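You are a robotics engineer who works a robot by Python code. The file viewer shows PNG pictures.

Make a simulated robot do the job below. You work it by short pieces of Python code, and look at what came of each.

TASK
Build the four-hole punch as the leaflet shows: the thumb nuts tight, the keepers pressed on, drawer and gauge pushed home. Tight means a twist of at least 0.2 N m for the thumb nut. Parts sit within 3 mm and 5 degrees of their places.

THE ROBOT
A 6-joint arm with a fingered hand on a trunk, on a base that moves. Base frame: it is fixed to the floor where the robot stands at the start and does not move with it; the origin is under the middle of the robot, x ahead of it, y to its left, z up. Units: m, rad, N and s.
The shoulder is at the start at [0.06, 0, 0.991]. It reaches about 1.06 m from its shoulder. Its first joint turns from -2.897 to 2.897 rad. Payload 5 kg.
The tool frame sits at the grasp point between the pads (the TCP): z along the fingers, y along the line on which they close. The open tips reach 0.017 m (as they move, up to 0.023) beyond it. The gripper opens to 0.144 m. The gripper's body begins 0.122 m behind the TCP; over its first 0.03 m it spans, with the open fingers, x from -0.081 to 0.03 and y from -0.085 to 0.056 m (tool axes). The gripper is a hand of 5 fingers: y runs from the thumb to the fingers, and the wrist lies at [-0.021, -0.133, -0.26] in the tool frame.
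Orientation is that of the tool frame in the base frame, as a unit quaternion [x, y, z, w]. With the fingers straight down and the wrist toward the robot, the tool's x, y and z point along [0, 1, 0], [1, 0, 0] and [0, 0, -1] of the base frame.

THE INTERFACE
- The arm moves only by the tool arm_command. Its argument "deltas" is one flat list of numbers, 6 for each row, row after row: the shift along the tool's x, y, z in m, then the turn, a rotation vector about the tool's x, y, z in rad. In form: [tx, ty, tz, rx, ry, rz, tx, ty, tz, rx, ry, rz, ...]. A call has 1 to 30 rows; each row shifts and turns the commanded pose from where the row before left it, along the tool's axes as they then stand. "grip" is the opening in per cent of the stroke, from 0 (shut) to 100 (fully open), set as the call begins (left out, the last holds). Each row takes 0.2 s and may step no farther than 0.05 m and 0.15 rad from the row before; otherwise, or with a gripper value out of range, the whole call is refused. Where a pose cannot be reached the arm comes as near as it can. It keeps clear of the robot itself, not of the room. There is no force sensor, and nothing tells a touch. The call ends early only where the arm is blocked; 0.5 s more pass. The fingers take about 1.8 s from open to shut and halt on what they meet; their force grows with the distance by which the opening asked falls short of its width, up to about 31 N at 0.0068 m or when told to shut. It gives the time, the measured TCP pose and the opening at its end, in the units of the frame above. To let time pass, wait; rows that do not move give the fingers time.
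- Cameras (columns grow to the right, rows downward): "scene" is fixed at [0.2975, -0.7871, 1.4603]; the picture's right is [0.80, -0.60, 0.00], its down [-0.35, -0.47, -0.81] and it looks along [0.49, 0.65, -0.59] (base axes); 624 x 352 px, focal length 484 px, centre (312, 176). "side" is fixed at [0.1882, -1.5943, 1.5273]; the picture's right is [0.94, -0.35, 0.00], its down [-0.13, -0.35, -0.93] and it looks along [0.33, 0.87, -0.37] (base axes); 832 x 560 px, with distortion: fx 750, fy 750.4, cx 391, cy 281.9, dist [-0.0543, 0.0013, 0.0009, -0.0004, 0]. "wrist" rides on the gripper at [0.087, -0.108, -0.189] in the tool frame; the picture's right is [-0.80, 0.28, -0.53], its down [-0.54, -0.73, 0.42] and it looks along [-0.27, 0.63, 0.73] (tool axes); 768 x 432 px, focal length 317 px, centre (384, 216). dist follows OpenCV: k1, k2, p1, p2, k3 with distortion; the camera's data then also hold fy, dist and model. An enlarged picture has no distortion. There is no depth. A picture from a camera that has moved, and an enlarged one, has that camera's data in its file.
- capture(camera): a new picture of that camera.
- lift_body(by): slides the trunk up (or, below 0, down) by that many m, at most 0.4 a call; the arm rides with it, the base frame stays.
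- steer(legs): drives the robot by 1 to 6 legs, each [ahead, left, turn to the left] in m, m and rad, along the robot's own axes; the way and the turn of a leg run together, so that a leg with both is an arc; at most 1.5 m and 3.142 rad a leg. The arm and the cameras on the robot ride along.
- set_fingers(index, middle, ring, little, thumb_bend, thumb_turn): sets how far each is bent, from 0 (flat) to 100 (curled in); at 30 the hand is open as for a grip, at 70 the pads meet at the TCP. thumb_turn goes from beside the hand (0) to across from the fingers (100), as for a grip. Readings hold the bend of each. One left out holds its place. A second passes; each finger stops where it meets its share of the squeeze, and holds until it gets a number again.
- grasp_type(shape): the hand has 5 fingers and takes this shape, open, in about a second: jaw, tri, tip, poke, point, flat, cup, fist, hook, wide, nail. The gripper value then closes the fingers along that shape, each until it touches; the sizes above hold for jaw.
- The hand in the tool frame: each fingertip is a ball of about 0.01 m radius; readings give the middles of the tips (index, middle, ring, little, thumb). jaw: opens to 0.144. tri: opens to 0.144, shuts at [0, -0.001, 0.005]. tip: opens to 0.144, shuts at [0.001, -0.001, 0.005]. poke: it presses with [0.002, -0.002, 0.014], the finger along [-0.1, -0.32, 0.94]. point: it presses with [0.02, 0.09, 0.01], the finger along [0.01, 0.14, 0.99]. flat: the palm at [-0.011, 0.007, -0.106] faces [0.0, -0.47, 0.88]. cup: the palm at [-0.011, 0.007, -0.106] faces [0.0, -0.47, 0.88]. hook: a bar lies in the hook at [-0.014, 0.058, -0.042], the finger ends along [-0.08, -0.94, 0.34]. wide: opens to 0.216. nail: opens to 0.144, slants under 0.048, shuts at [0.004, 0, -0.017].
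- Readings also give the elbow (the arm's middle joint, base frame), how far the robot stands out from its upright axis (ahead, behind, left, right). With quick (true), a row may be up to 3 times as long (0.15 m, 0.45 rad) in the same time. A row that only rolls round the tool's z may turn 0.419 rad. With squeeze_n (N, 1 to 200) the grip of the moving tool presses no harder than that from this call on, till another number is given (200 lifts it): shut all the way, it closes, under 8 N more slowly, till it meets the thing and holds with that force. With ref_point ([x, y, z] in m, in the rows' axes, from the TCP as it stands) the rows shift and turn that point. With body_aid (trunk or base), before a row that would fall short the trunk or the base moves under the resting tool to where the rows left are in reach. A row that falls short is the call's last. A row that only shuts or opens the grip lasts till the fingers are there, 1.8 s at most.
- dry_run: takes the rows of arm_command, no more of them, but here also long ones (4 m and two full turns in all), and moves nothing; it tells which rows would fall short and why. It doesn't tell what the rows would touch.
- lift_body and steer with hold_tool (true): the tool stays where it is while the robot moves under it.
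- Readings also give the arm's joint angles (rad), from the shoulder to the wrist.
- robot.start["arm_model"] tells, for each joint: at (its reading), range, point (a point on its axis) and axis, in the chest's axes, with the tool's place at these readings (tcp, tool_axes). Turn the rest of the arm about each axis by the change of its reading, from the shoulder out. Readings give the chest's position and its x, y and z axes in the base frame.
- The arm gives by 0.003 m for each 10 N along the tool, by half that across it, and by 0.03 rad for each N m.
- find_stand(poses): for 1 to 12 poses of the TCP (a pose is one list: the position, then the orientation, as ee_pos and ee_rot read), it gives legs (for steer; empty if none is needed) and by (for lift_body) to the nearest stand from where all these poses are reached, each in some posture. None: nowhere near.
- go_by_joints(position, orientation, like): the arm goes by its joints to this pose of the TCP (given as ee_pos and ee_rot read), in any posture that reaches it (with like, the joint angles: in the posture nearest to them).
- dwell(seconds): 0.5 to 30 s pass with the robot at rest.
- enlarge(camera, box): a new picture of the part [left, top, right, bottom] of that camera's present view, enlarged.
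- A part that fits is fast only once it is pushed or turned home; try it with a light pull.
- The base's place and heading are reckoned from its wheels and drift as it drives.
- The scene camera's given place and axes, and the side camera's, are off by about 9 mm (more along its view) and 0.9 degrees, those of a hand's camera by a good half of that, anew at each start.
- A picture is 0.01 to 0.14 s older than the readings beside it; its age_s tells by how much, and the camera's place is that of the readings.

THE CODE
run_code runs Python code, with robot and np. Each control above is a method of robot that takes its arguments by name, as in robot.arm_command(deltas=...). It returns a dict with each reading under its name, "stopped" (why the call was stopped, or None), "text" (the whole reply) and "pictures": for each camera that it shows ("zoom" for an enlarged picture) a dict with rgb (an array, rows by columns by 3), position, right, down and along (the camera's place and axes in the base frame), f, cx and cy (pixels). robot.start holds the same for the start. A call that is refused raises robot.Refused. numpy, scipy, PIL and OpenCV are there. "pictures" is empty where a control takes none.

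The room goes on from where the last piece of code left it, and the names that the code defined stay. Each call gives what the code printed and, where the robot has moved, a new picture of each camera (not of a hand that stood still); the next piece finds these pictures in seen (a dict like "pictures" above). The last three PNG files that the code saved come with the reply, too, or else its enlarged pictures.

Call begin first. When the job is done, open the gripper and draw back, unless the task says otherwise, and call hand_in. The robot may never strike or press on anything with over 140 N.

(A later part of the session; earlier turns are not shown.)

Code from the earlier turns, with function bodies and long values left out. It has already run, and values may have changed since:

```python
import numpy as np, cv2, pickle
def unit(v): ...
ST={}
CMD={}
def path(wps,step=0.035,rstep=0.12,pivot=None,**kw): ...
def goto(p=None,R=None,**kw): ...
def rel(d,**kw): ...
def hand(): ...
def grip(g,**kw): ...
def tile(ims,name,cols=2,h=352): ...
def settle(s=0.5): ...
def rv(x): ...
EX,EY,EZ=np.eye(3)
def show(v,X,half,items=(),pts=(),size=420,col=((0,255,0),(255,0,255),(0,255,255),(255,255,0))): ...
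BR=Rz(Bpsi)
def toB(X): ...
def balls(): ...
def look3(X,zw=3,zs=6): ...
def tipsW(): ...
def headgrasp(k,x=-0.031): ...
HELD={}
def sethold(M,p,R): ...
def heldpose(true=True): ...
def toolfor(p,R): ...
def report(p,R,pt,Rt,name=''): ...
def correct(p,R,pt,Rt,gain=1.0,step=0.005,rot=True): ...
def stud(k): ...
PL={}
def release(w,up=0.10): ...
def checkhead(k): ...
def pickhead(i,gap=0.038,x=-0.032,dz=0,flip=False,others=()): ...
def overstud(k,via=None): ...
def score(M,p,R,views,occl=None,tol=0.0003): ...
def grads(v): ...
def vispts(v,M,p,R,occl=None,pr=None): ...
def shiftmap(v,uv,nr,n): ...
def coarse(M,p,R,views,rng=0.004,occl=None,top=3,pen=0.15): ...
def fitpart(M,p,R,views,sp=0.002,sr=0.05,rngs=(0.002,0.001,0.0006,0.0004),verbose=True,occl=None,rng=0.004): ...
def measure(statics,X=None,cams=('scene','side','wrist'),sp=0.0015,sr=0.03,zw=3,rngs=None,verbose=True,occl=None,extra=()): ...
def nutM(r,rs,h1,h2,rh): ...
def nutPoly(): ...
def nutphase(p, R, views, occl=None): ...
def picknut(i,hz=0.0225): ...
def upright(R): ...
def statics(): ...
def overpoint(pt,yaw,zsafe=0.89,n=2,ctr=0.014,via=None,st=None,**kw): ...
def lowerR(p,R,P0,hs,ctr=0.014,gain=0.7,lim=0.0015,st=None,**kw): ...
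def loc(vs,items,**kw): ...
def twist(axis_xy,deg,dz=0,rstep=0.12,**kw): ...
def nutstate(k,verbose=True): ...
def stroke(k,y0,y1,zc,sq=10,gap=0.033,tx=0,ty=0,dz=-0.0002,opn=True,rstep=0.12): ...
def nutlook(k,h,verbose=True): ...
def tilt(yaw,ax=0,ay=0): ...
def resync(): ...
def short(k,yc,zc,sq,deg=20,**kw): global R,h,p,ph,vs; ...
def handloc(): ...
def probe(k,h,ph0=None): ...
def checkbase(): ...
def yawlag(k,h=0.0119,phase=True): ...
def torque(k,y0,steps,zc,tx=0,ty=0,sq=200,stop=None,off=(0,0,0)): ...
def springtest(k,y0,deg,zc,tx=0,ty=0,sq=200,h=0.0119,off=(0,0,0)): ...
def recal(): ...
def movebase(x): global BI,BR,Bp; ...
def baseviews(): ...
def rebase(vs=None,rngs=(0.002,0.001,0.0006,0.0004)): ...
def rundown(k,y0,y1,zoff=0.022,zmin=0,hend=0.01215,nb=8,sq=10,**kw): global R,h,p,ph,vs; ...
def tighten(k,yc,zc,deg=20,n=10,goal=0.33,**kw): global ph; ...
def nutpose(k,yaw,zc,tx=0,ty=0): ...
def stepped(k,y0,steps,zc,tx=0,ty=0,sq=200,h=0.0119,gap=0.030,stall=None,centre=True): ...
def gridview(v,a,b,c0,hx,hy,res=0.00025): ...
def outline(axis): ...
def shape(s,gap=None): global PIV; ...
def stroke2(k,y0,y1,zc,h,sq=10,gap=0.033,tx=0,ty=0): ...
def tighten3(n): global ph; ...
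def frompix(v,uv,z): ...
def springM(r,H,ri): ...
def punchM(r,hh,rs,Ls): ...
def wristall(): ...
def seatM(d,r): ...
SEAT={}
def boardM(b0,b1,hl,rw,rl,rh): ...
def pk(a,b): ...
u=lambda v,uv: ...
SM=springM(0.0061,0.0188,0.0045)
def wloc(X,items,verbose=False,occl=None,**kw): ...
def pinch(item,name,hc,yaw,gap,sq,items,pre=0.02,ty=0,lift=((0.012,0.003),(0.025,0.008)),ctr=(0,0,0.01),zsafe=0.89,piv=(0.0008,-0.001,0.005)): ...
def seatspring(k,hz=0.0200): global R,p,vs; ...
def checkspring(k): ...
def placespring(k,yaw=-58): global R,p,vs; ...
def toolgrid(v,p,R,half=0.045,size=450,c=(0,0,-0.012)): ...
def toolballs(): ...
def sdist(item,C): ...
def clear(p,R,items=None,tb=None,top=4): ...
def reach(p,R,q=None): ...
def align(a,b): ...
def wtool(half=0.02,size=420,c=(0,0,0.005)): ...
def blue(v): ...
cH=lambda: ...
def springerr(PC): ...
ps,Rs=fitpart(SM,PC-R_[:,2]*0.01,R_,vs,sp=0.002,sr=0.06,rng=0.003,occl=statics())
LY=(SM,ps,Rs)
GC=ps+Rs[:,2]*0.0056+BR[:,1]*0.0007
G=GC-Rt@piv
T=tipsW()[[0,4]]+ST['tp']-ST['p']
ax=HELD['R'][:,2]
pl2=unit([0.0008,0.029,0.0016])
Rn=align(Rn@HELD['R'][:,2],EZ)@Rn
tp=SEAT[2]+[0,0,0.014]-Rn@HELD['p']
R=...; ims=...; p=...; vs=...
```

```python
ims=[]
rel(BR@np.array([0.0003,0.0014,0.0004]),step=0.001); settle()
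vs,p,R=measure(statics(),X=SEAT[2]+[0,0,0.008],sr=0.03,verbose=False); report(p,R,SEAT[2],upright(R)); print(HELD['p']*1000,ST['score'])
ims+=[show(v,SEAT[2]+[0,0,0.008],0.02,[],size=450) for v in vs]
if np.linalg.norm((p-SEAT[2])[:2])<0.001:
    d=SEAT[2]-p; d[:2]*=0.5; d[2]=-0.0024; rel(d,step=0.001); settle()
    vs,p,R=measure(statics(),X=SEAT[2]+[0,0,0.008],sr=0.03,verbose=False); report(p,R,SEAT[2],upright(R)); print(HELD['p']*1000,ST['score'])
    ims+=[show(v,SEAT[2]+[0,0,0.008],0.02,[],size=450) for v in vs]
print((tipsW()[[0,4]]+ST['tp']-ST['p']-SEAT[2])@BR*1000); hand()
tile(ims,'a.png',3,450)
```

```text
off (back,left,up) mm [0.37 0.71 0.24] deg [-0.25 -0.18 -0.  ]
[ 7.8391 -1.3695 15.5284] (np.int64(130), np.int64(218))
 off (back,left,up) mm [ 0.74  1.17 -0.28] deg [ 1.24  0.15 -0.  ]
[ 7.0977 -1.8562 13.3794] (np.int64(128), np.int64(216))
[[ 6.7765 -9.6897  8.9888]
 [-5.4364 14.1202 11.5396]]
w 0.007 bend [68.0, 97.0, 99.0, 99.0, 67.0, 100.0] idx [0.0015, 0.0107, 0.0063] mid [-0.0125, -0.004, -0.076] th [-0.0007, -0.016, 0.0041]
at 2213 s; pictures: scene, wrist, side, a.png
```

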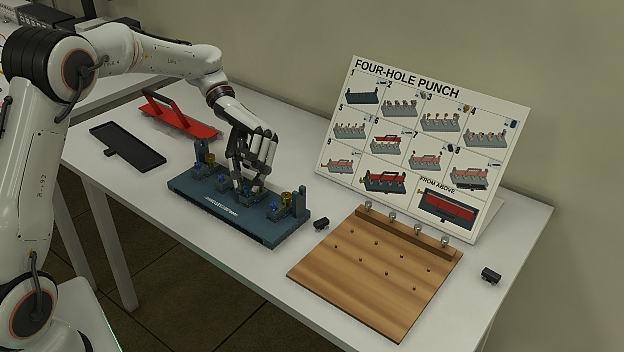

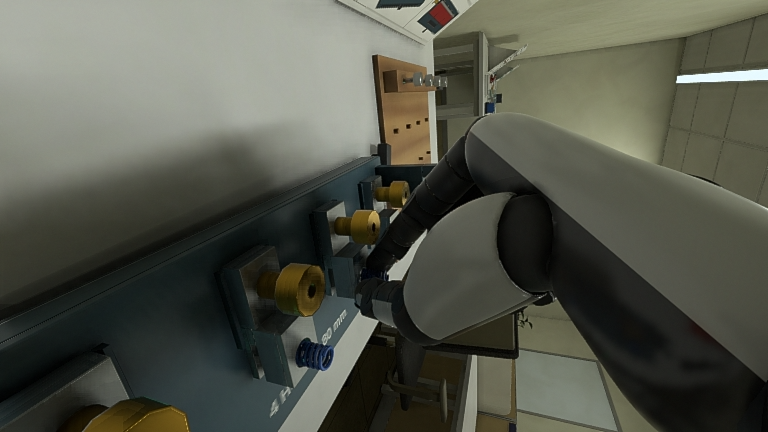

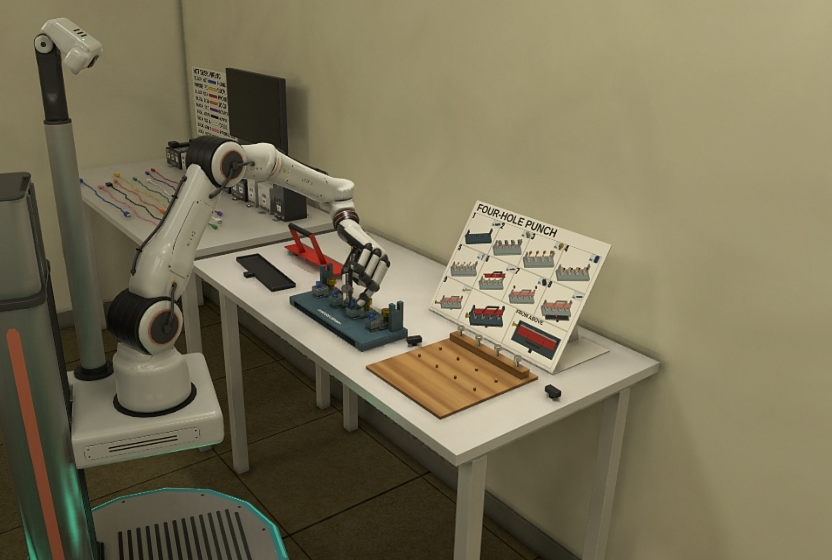

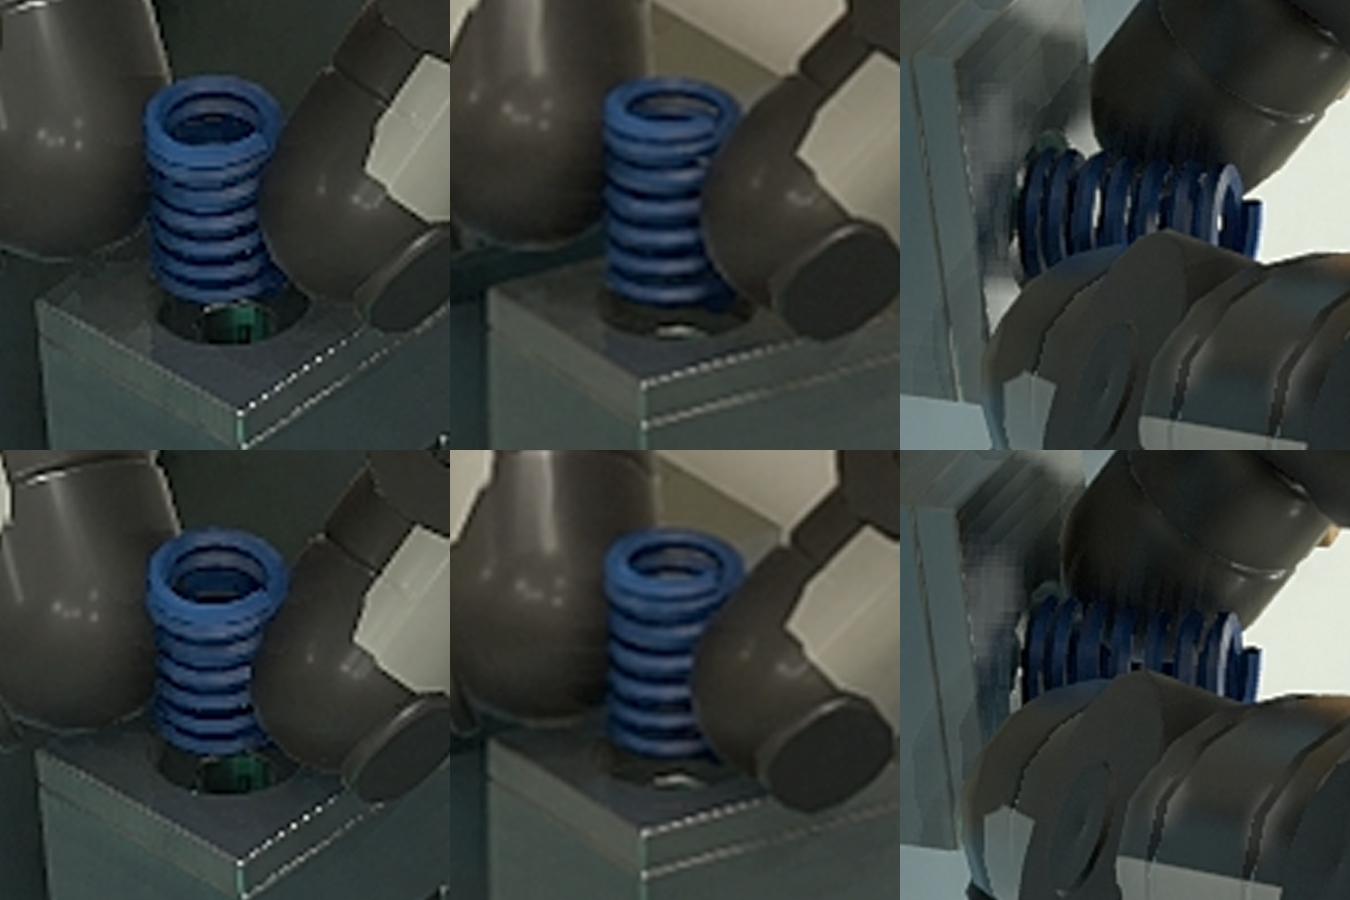

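```python
NT=PL['nut2'][1]+[0,0,0.028]; print(toB(NT))
rel([0,0,0.004],step=0.002); rel([0,0,0.017],step=0.005)
tp,tR=toolfor(NT+[0,0,0.005],upright(heldpose()[1])); print(reach(tp,tR),clear(tp,tR),clear(tp-[0,0,0.005],tR))
rel(np.r_[(NT-SEAT[2])[:2],0],step=0.008); settle(); assert ST['r']['gripper_width']>0.004
vs,p,R=measure(statics(),X=NT+[0,0,0.012],sr=0.04); report(p,R,NT,upright(R))
correct(p,R,NT+[0,0,0.002],upright(R),gain=0.9,step=0.003); assert ST['r']['gripper_width']>0.004
vs,p,R=measure(statics(),X=NT+[0,0,0.012],sr=0.04); report(p,R,NT,upright(R))
print((tipsW()[[0,4]]+ST['tp']-ST['p']-NT)@BR*1000); hand()
tile([show(v,NT+[0,0,0.008],0.025,[(SM,p,R)],size=450) for v in vs],'a.png',3,450)
```

```text
[ 0.041  -0.04    0.0398]
(array([-0.55  ,  0.6237,  0.    ,  1.3328, -1.558 ,  2.1588,  0.4888]), np.float64(4.047748320953152e-07), np.float64(0.08565319667641833)) [(3.0, 'nut2', (2, 11, 6)), (19.4, 'base', (2, 11, 6)), (20.2, 'head2', (1, -17, 4)), (30.4, 'nut1', (1, -40, -28))] [(-2.0, 'nut2', (2, 11, 6)), (14.7, 'base', (2, 11, 6)), (15.8, 'head2', (1, -17, 4)), (26.1, 'nut1', (1, -40, -28))]
Traceback (most recent call last):
  File "code134", line 4, in <module>
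    rel(np.r_[(NT-SEAT[2])[:2],0],step=0.008); settle(); assert ST['r']['gripper_width']>0.004
                                                                ^^^^^^^^^^^^^^^^^^^^^^^^^^^^^^
AssertionError
at 2217 s; pictures: scene, wrist, side
```

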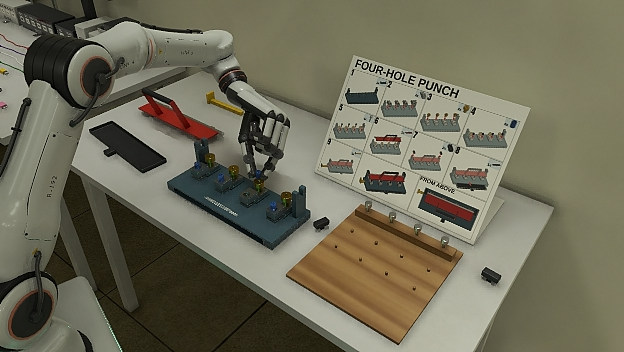

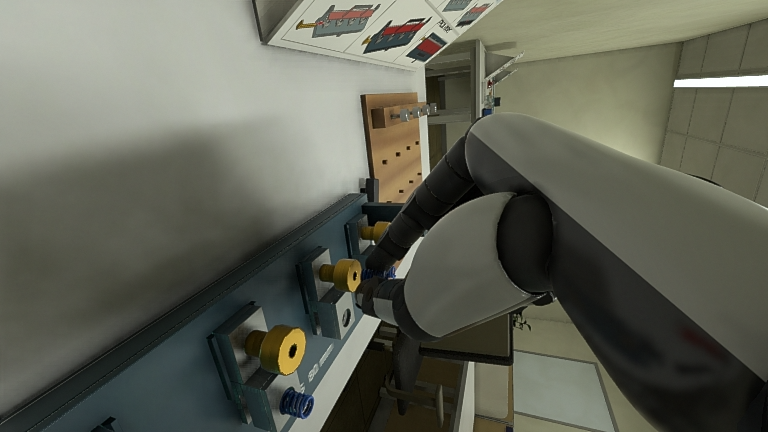

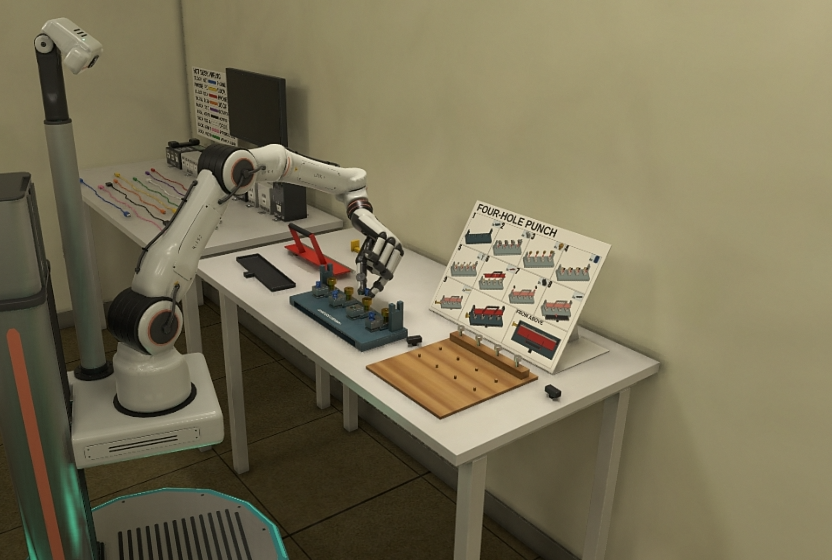

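```python
hand()
vs,p,R=measure(statics(),X=NT+[0,0,0.012],sr=0.04); report(p,R,NT,upright(R)); print(HELD['p']*1000)
print((tipsW()[[0,4]]+ST['tp']-ST['p']-NT)@BR*1000)
tile([show(v,NT+[0,0,0.012],0.025,[(SM,p,R)],size=450) for v in vs],'a.png',3,450)
```

```text
w 0.0037 bend [68.0, 97.0, 99.0, 99.0, 68.0, 100.0] idx [0.0015, 0.0107, 0.0063] mid [-0.0125, -0.004, -0.076] th [-0.0003, -0.0147, 0.0036]
 loc d [-0.39 -0.4   0.85] [ 0.17 -0.07 -0.2 ] 1638/2091
 fit 110/203
 off (back,left,up) mm [0.15 0.12 6.84] deg [0.94 1.68 0.  ]
[ 6.0403 -1.0301 14.3433]
[[ 7.0698 -9.3602 16.125 ]
 [-3.9953 13.5754 18.8107]]
at 2217 s; pictures: a.png
```

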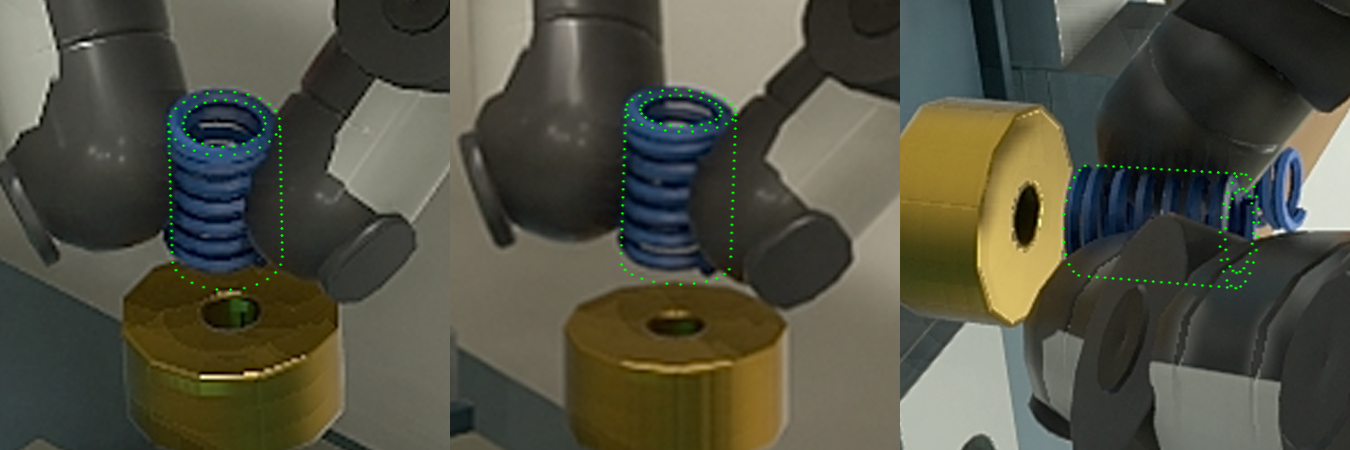

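```python
rel([0,0,-0.0064],step=0.0033)
vs=look3(NT+[0,0,0.01]); ims=[show(v,NT+[0,0,0.008],0.025,[],size=450) for v in vs]; hand()
if ST['r']['gripper_width']>0.002:
    grip(0.0125/0.144*100); settle(); hand()
vs=look3(NT+[0,0,0.01]); ims+=[show(v,NT+[0,0,0.008],0.025,[],size=450) for v in vs]
tile(ims,'a.png',3,450)
```

```text
w 0.0037 bend [68.0, 97.0, 99.0, 99.0, 68.0, 100.0] idx [0.0015, 0.0107, 0.0063] mid [-0.0125, -0.004, -0.076] th [-0.0003, -0.0147, 0.0036]
w 0.0107 bend [65.0, 93.0, 95.0, 96.0, 67.0, 100.0] idx [0.0005, 0.0164, 0.0059] mid [-0.0116, -0.0055, -0.0673] th [0.0011, -0.0181, 0.0037]
at 2220 s; pictures: scene, wrist, side, a.png
```

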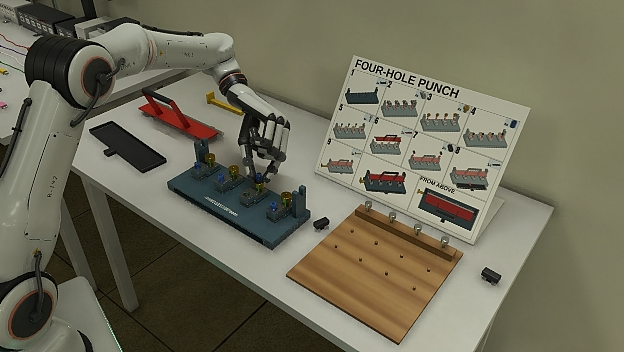

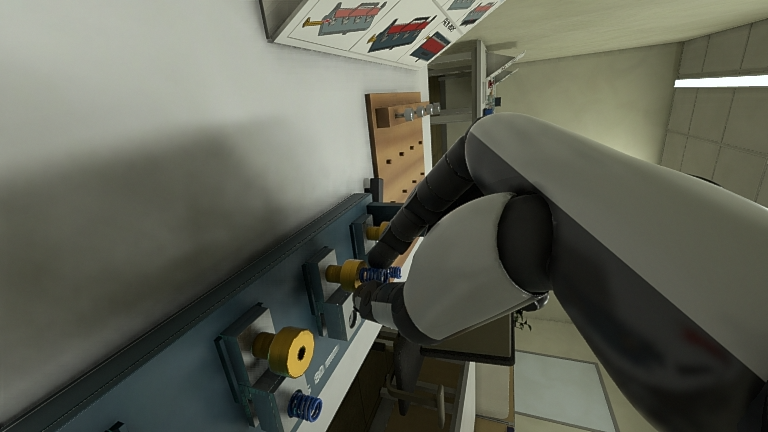

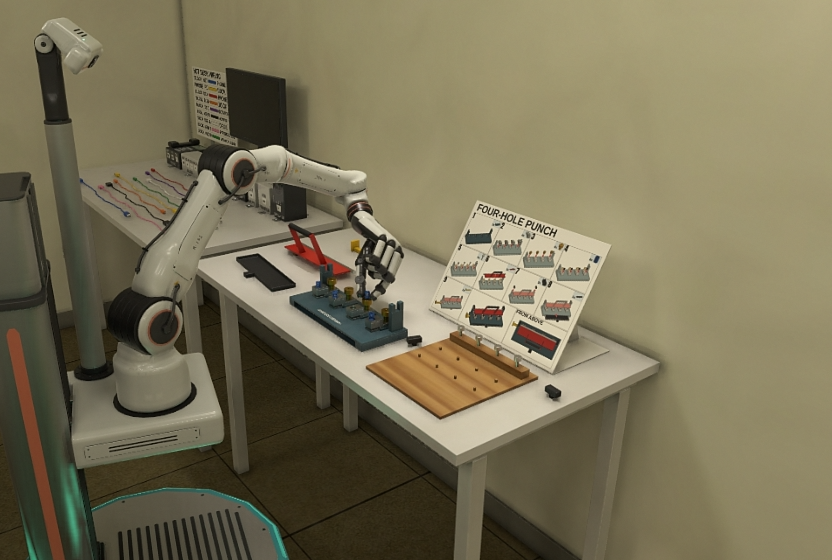

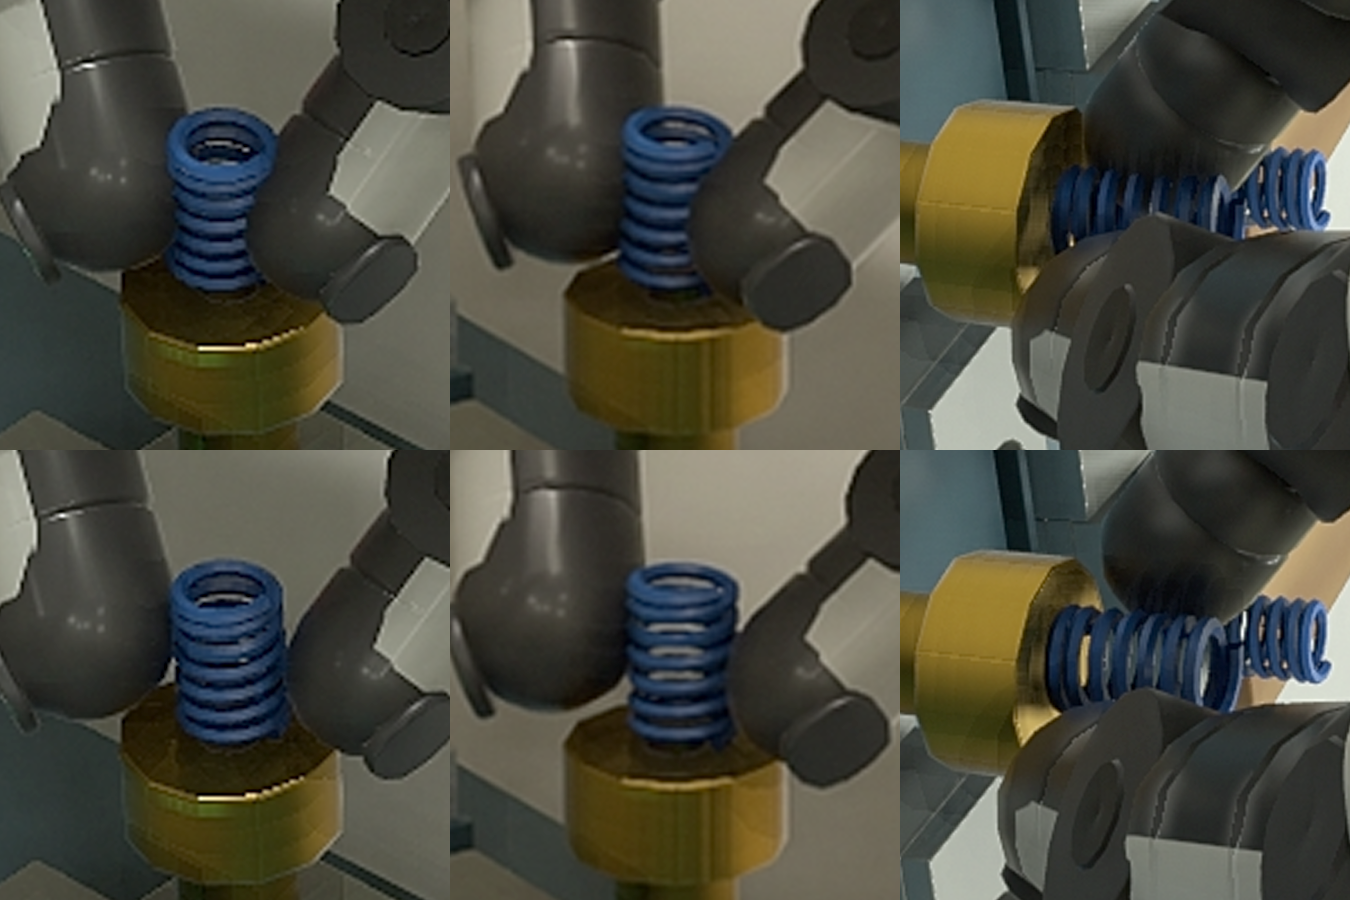

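```python
grip(0.024/0.144*100); settle(); hand()
vs=look3(NT+[0,0,0.01]); ims=[show(v,NT+[0,0,0.008],0.025,[],size=450) for v in vs]
rel([0,0,0.008],step=0.002); rel([0,0,0.03],step=0.008)
goto(np.r_[(NT+BR@np.array([0.0,-0.05,0]))[:2],0.885],-25)
ex=wloc(NT,statics(),verbose=True); vs=look3(NT+[0,0,0.01],zw=6); vs[2]['d']=ex[0]['d']
ps,Rs=fitpart(SM,NT,np.eye(3),vs,sp=0.002,sr=[0.03,0.03,0],rng=0.003,occl=statics()); LY=(SM,ps,Rs); report(ps,Rs,NT,upright(Rs))
tile(ims+[show(v,NT+[0,0,0.008],0.025,[LY],size=450) for v in vs],'a.png',3,450)
```

```text
w 0.0207 bend [63.0, 93.0, 95.0, 96.0, 64.0, 100.0] idx [0.0003, 0.0213, 0.0061] mid [-0.0116, -0.0055, -0.0673] th [-0.0004, -0.0226, 0.0039]
<string>:47: RuntimeWarning: invalid value encountered in sqrt
 loc d [ 0.35 -1.34 -0.29] [-0.02  0.01 -0.08] 707/937
 fit 193/292
 off (back,left,up) mm [ 1.34  0.31 -0.32] deg [-0.55  0.61  0.  ]
at 2226 s; pictures: scene, wrist, side, a.png
```

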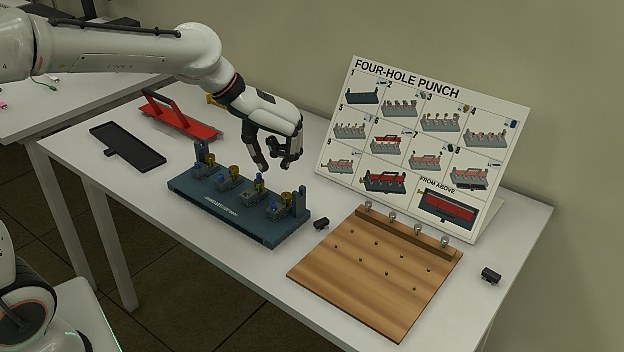

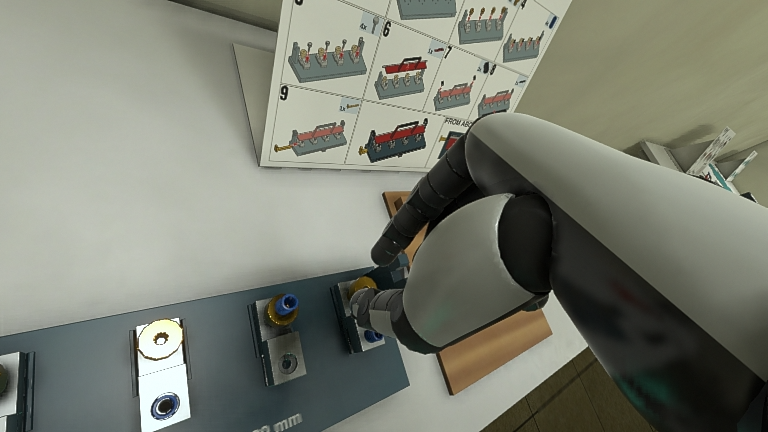

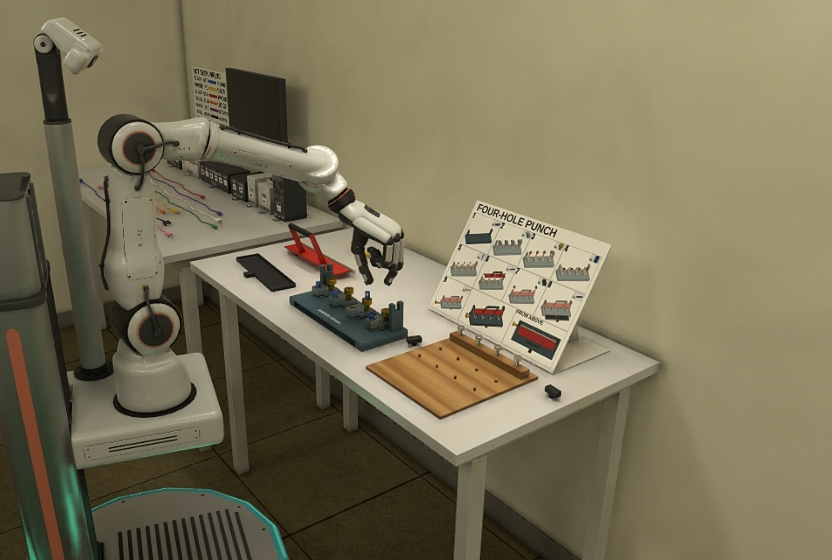

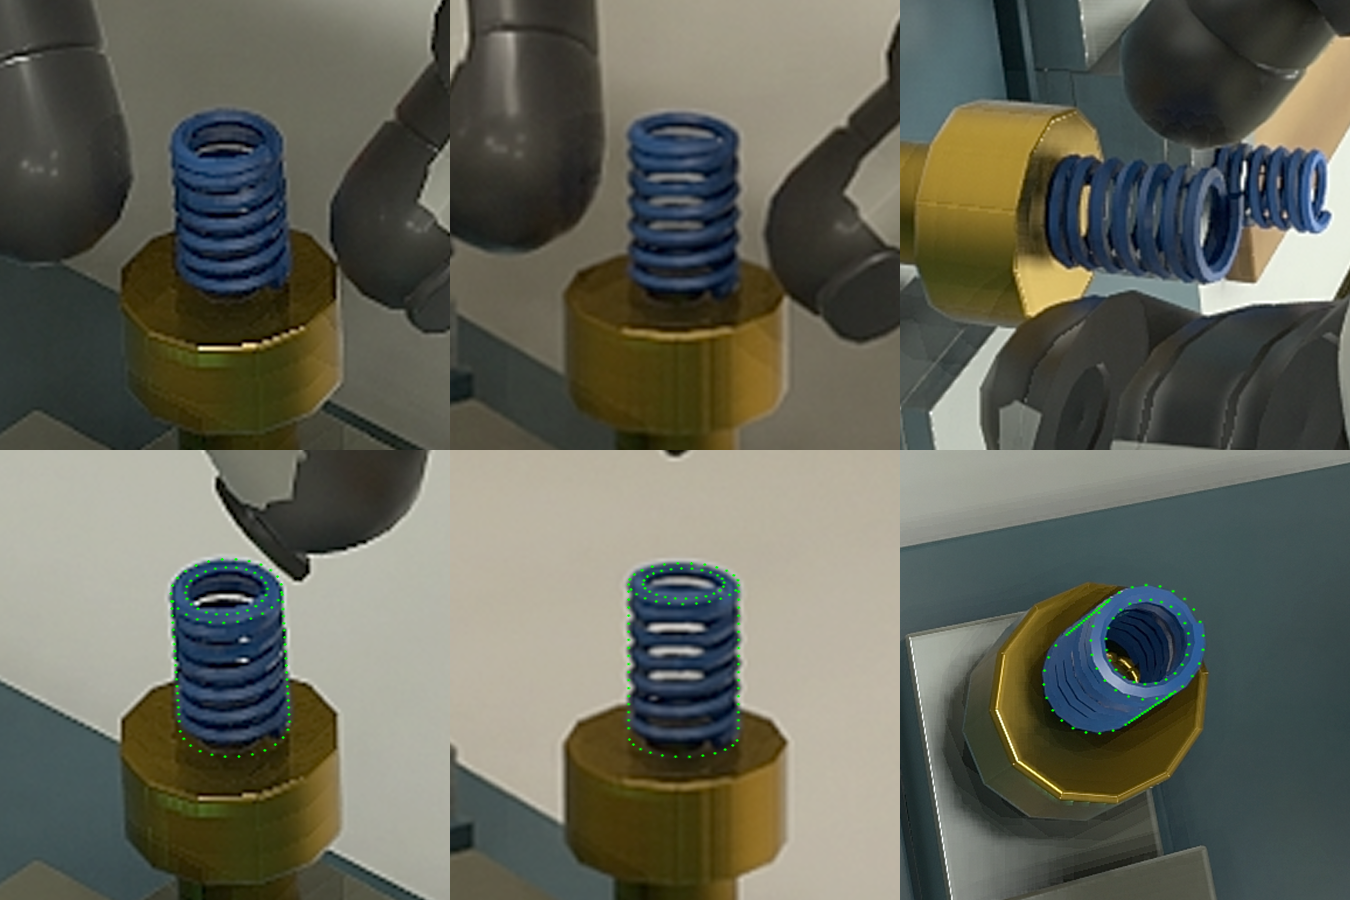

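```python
LY=(SM,np.r_[ps[:2],NT[2]],np.eye(3))
vs,p,R=pinch(LY,'s',0.016,-35,0.022,4,statics()+[LY],pre=0.02,lift=((0.006,0.002),),zsafe=0.885,piv=(0.0008,-0.001,0.005))
print((tipsW()[[0,4]]+ST['tp']-ST['p']-p)@ST['tR']*1000)
tile([show(v,p+[0,0,0.008],0.025,[(SM,p,R)],size=450) for v in vs],'a.png',3,450)
```

```text
corr [  0.6   0.5 -18. ]
at [-0.9 -0.   1. ]
at [0.5 0.1 0.4]
w 0.0048 bend [67.0, 98.0, 100.0, 100.0, 68.0, 100.0] idx [0.002, 0.0125, 0.0061] mid [-0.0124, -0.0037, -0.0783] th [0.0, -0.0158, 0.0039]
held [ 1.3 -1.6 21.1] [-0.0095 -0.0096  0.9999] (np.int64(106), np.int64(188))
w 0.0038 bend [67.0, 98.0, 100.0, 100.0, 68.0, 100.0] idx [0.002, 0.0125, 0.0061] mid [-0.0124, -0.0037, -0.0783] th [-0.0002, -0.0162, 0.0041]
[[  0.6703  14.1071 -15.0567]
 [ -1.5496 -14.5952 -17.001 ]]
at 2236 s; pictures: scene, wrist, side, a.png
```

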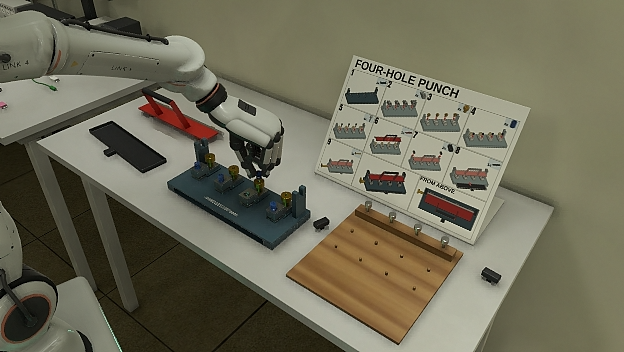

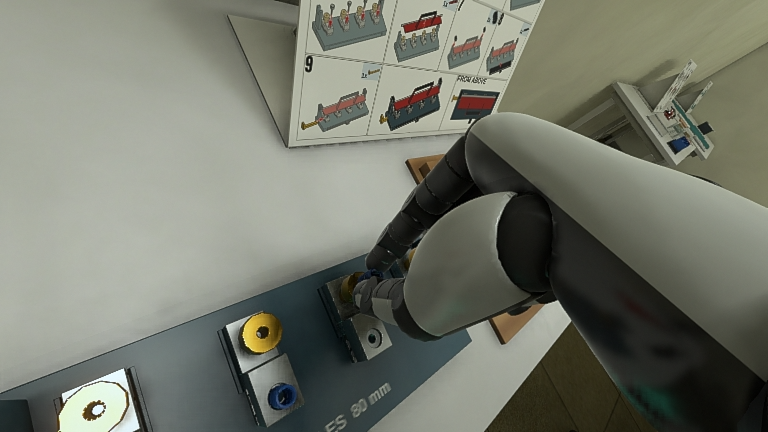

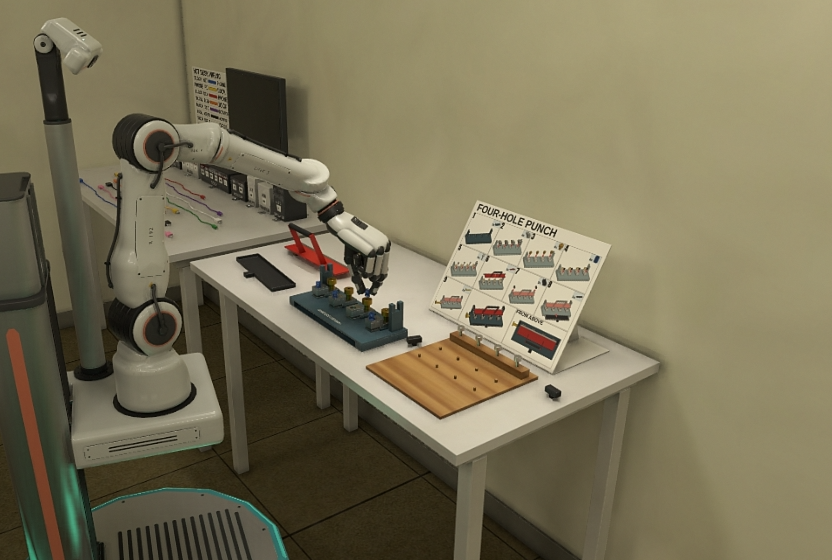

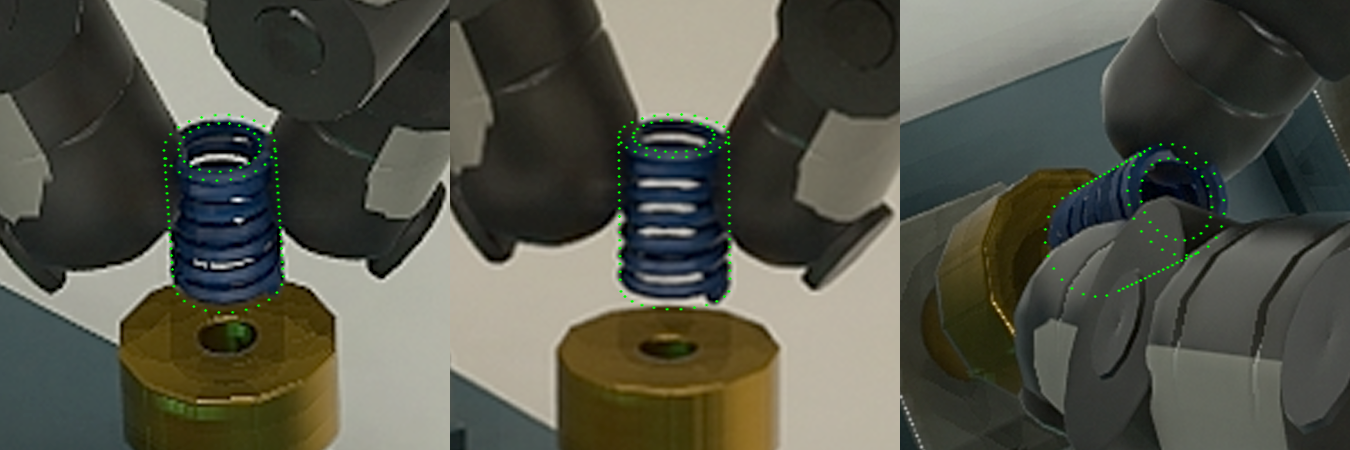

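```python
rel(np.r_[(SEAT[2]-p)[:2],0],step=0.012); rel([0,0,(SEAT[2]-p)[2]+0.006],step=0.005); settle()
def meas2(k,sr=0.02):
    global vs,p,R
    vs,p,R=measure(statics(),X=SEAT[k]+[0,0,0.008],sr=sr,verbose=False); e,a=report(p,R,SEAT[k],upright(R)); print('   tcp',((ST['tp']-SEAT[k])@BR*1000).round(2),(HELD['p']*1000).round(2),ST['score'],ST['r']['gripper_width']); return e
meas2(2)
for h in (0.003,0.0012):
    assert ST['score'][0]>0.4*ST['score'][1]
    d=SEAT[2]+[0,0,h]-p; d[:2]*=0.7; rel(d,step=0.002); settle(); e=meas2(2)
tile([show(v,SEAT[2]+[0,0,0.008],0.02,[(SM,p,R),PL['head2']],size=450) for v in vs],'a.png',3,450)
```

```text
off (back,left,up) mm [-1.   -0.26  6.86] deg [ 0.06  1.05 -0.  ]
   tcp [-0.91 -2.21 27.97] [ 1.23 -1.42 21.11] (np.int64(104), np.int64(176)) 0.0042
 off (back,left,up) mm [-1.08 -0.13 -0.58] deg [2.38 2.62 0.  ]
   tcp [-0.61 -1.98 23.73] [ 0.9  -1.56 24.32] (np.int64(99), np.int64(148)) 0.0042
 off (back,left,up) mm [-1.05  0.61  0.98] deg [3.59 3.4  0.  ]
   tcp [-0.01 -1.51 25.09] [ 0.64 -2.13 24.12] (np.int64(117), np.int64(183)) 0.0053
at 2241 s; pictures: scene, wrist, side, a.png
```

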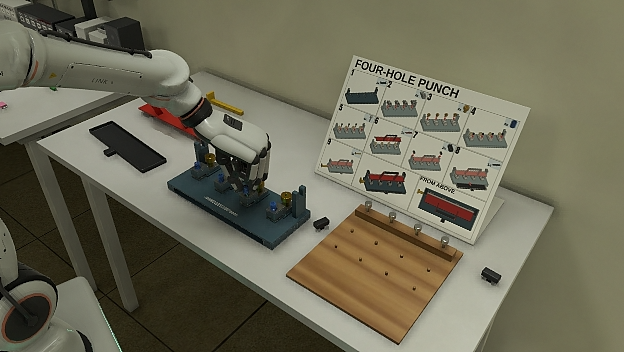

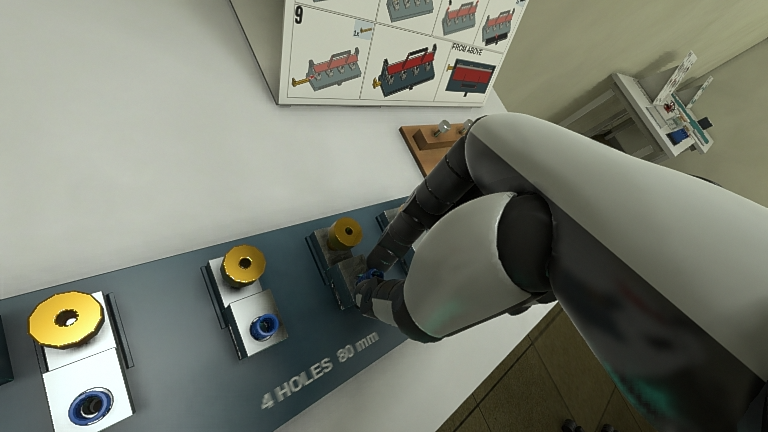

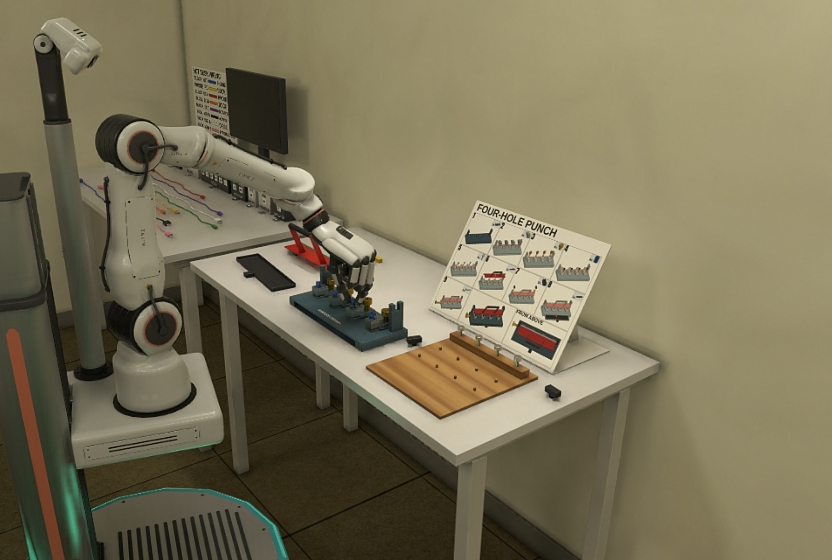

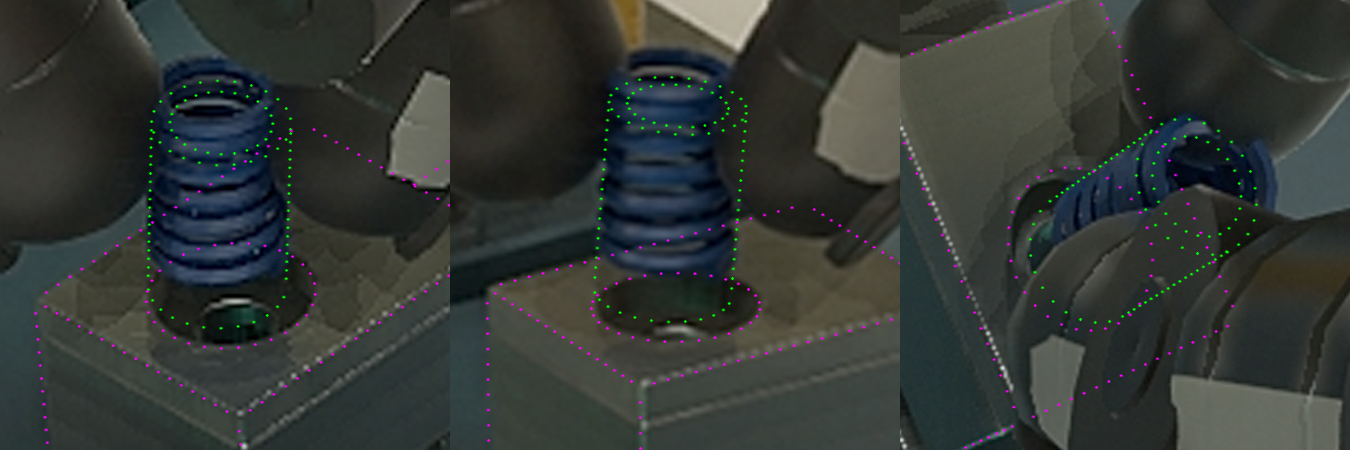

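```python
HELD['p']=np.array([0.00125,-0.0015,0.0211]); HELD['R']=ST['tR'].T@np.eye(3)
def meas2(k,sr=0.015):
    global vs,p,R
    vs,p,R=measure(statics(),X=SEAT[k]+[0,0,0.008],sp=np.array([0.001,0.001,0]),sr=sr,verbose=False); e,a=report(p,R,SEAT[k],upright(R)); print('   tcp',((ST['tp']-SEAT[k])@BR*1000).round(2),(HELD['p']*1000).round(2),ST['score'],ST['r']['gripper_width']); return e
e=meas2(2); ims=[]
for it in range(5):
    d=SEAT[2]+[0,0,0.0012]-p
    if np.linalg.norm(d[:2])<0.0005 and abs(d[2])<0.0006: break
    d[:2]*=0.7; rel(d,step=0.002); settle(); e=meas2(2)
tile([show(v,SEAT[2]+[0,0,0.008],0.02,[(SM,p,R),PL['head2']],size=450) for v in vs],'a.png',3,450)
```

```text
off (back,left,up) mm [-0.58  0.43  3.99] deg [-0.11  1.06 -0.  ]
   tcp [-0.01 -1.51 25.08] [ 0.86 -1.72 21.1 ] (np.int64(109), np.int64(183)) 0.0053
 off (back,left,up) mm [0.25 0.26 2.07] deg [ 0.43  1.26 -0.  ]
   tcp [ 0.86 -1.63 23.17] [ 0.8 -1.7 21.1] (np.int64(93), np.int64(171)) 0.0053
 off (back,left,up) mm [-0.13  0.11  1.15] deg [-0.07  1.62 -0.  ]
   tcp [ 0.56 -1.8  22.24] [ 0.76 -1.77 21.1 ] (np.int64(105), np.int64(180)) 0.0053
at 2243 s; pictures: scene, wrist, side, a.png
```

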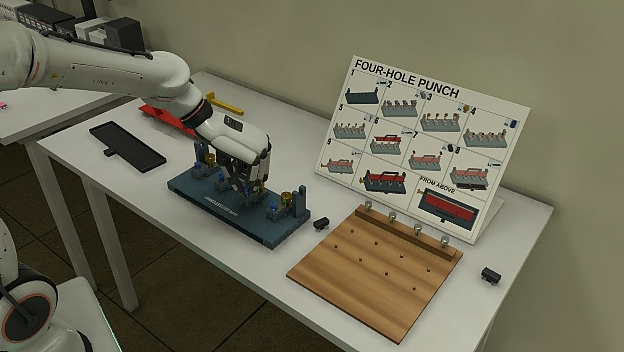

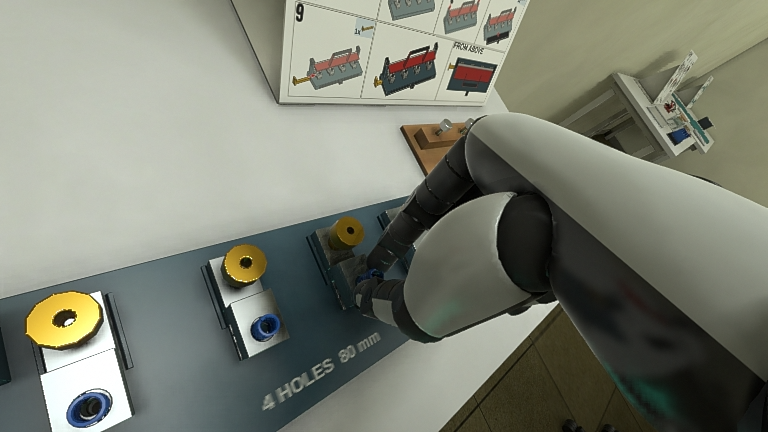

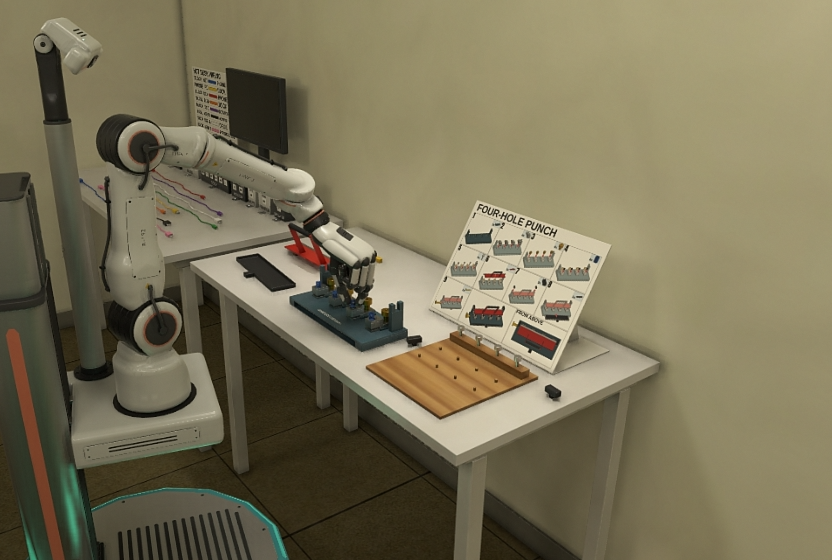

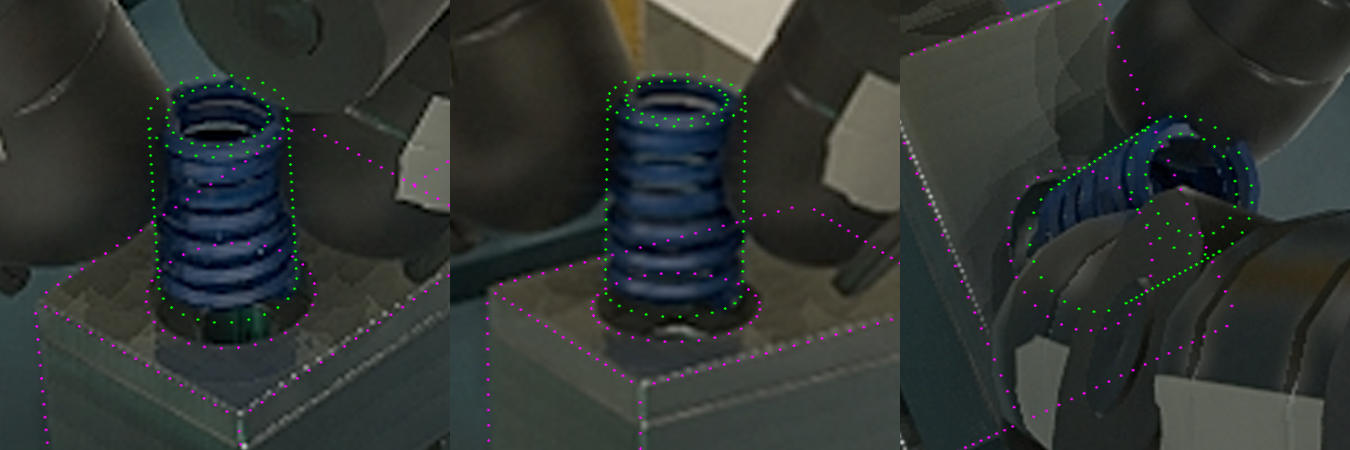

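```python
ims=[]
for h in (-0.0003,-0.0018,-0.0033):
    d=SEAT[2]+[0,0,h]-p; d[:2]*=0.6; rel(d,step=0.001); settle(); e=meas2(2)
    ims+=[show(v,SEAT[2]+[0,0,0.008],0.02,[(SM,p,R)],size=380) for v in vs[:2]]
    if np.linalg.norm(e[:2])>1.1: break
tile(ims[0::2]+ims[1::2],'a.png',len(ims)//2,380)
```

```text
off (back,left,up) mm [-0.55 -0.38 -0.17] deg [ 0.07  1.58 -0.  ]
   tcp [ 0.15 -2.06 20.92] [ 0.59 -1.6  21.1 ] (np.int64(97), np.int64(178)) 0.0053
 off (back,left,up) mm [ 0.64 -0.41 -1.94] deg [-0.32  0.78 -0.  ]
   tcp [ 1.11 -2.12 19.16] [ 0.8  -1.48 21.1 ] (np.int64(85), np.int64(149)) 0.0053
 off (back,left,up) mm [ 1.01 -2.58 -2.28] deg [-0.69  0.11  0.  ]
   tcp [ 1.18 -2.36 18.82] [-0.26  0.16 21.09] (np.int64(76), np.int64(164)) 0.0051
at 2247 s; pictures: scene, wrist, side, a.png
```

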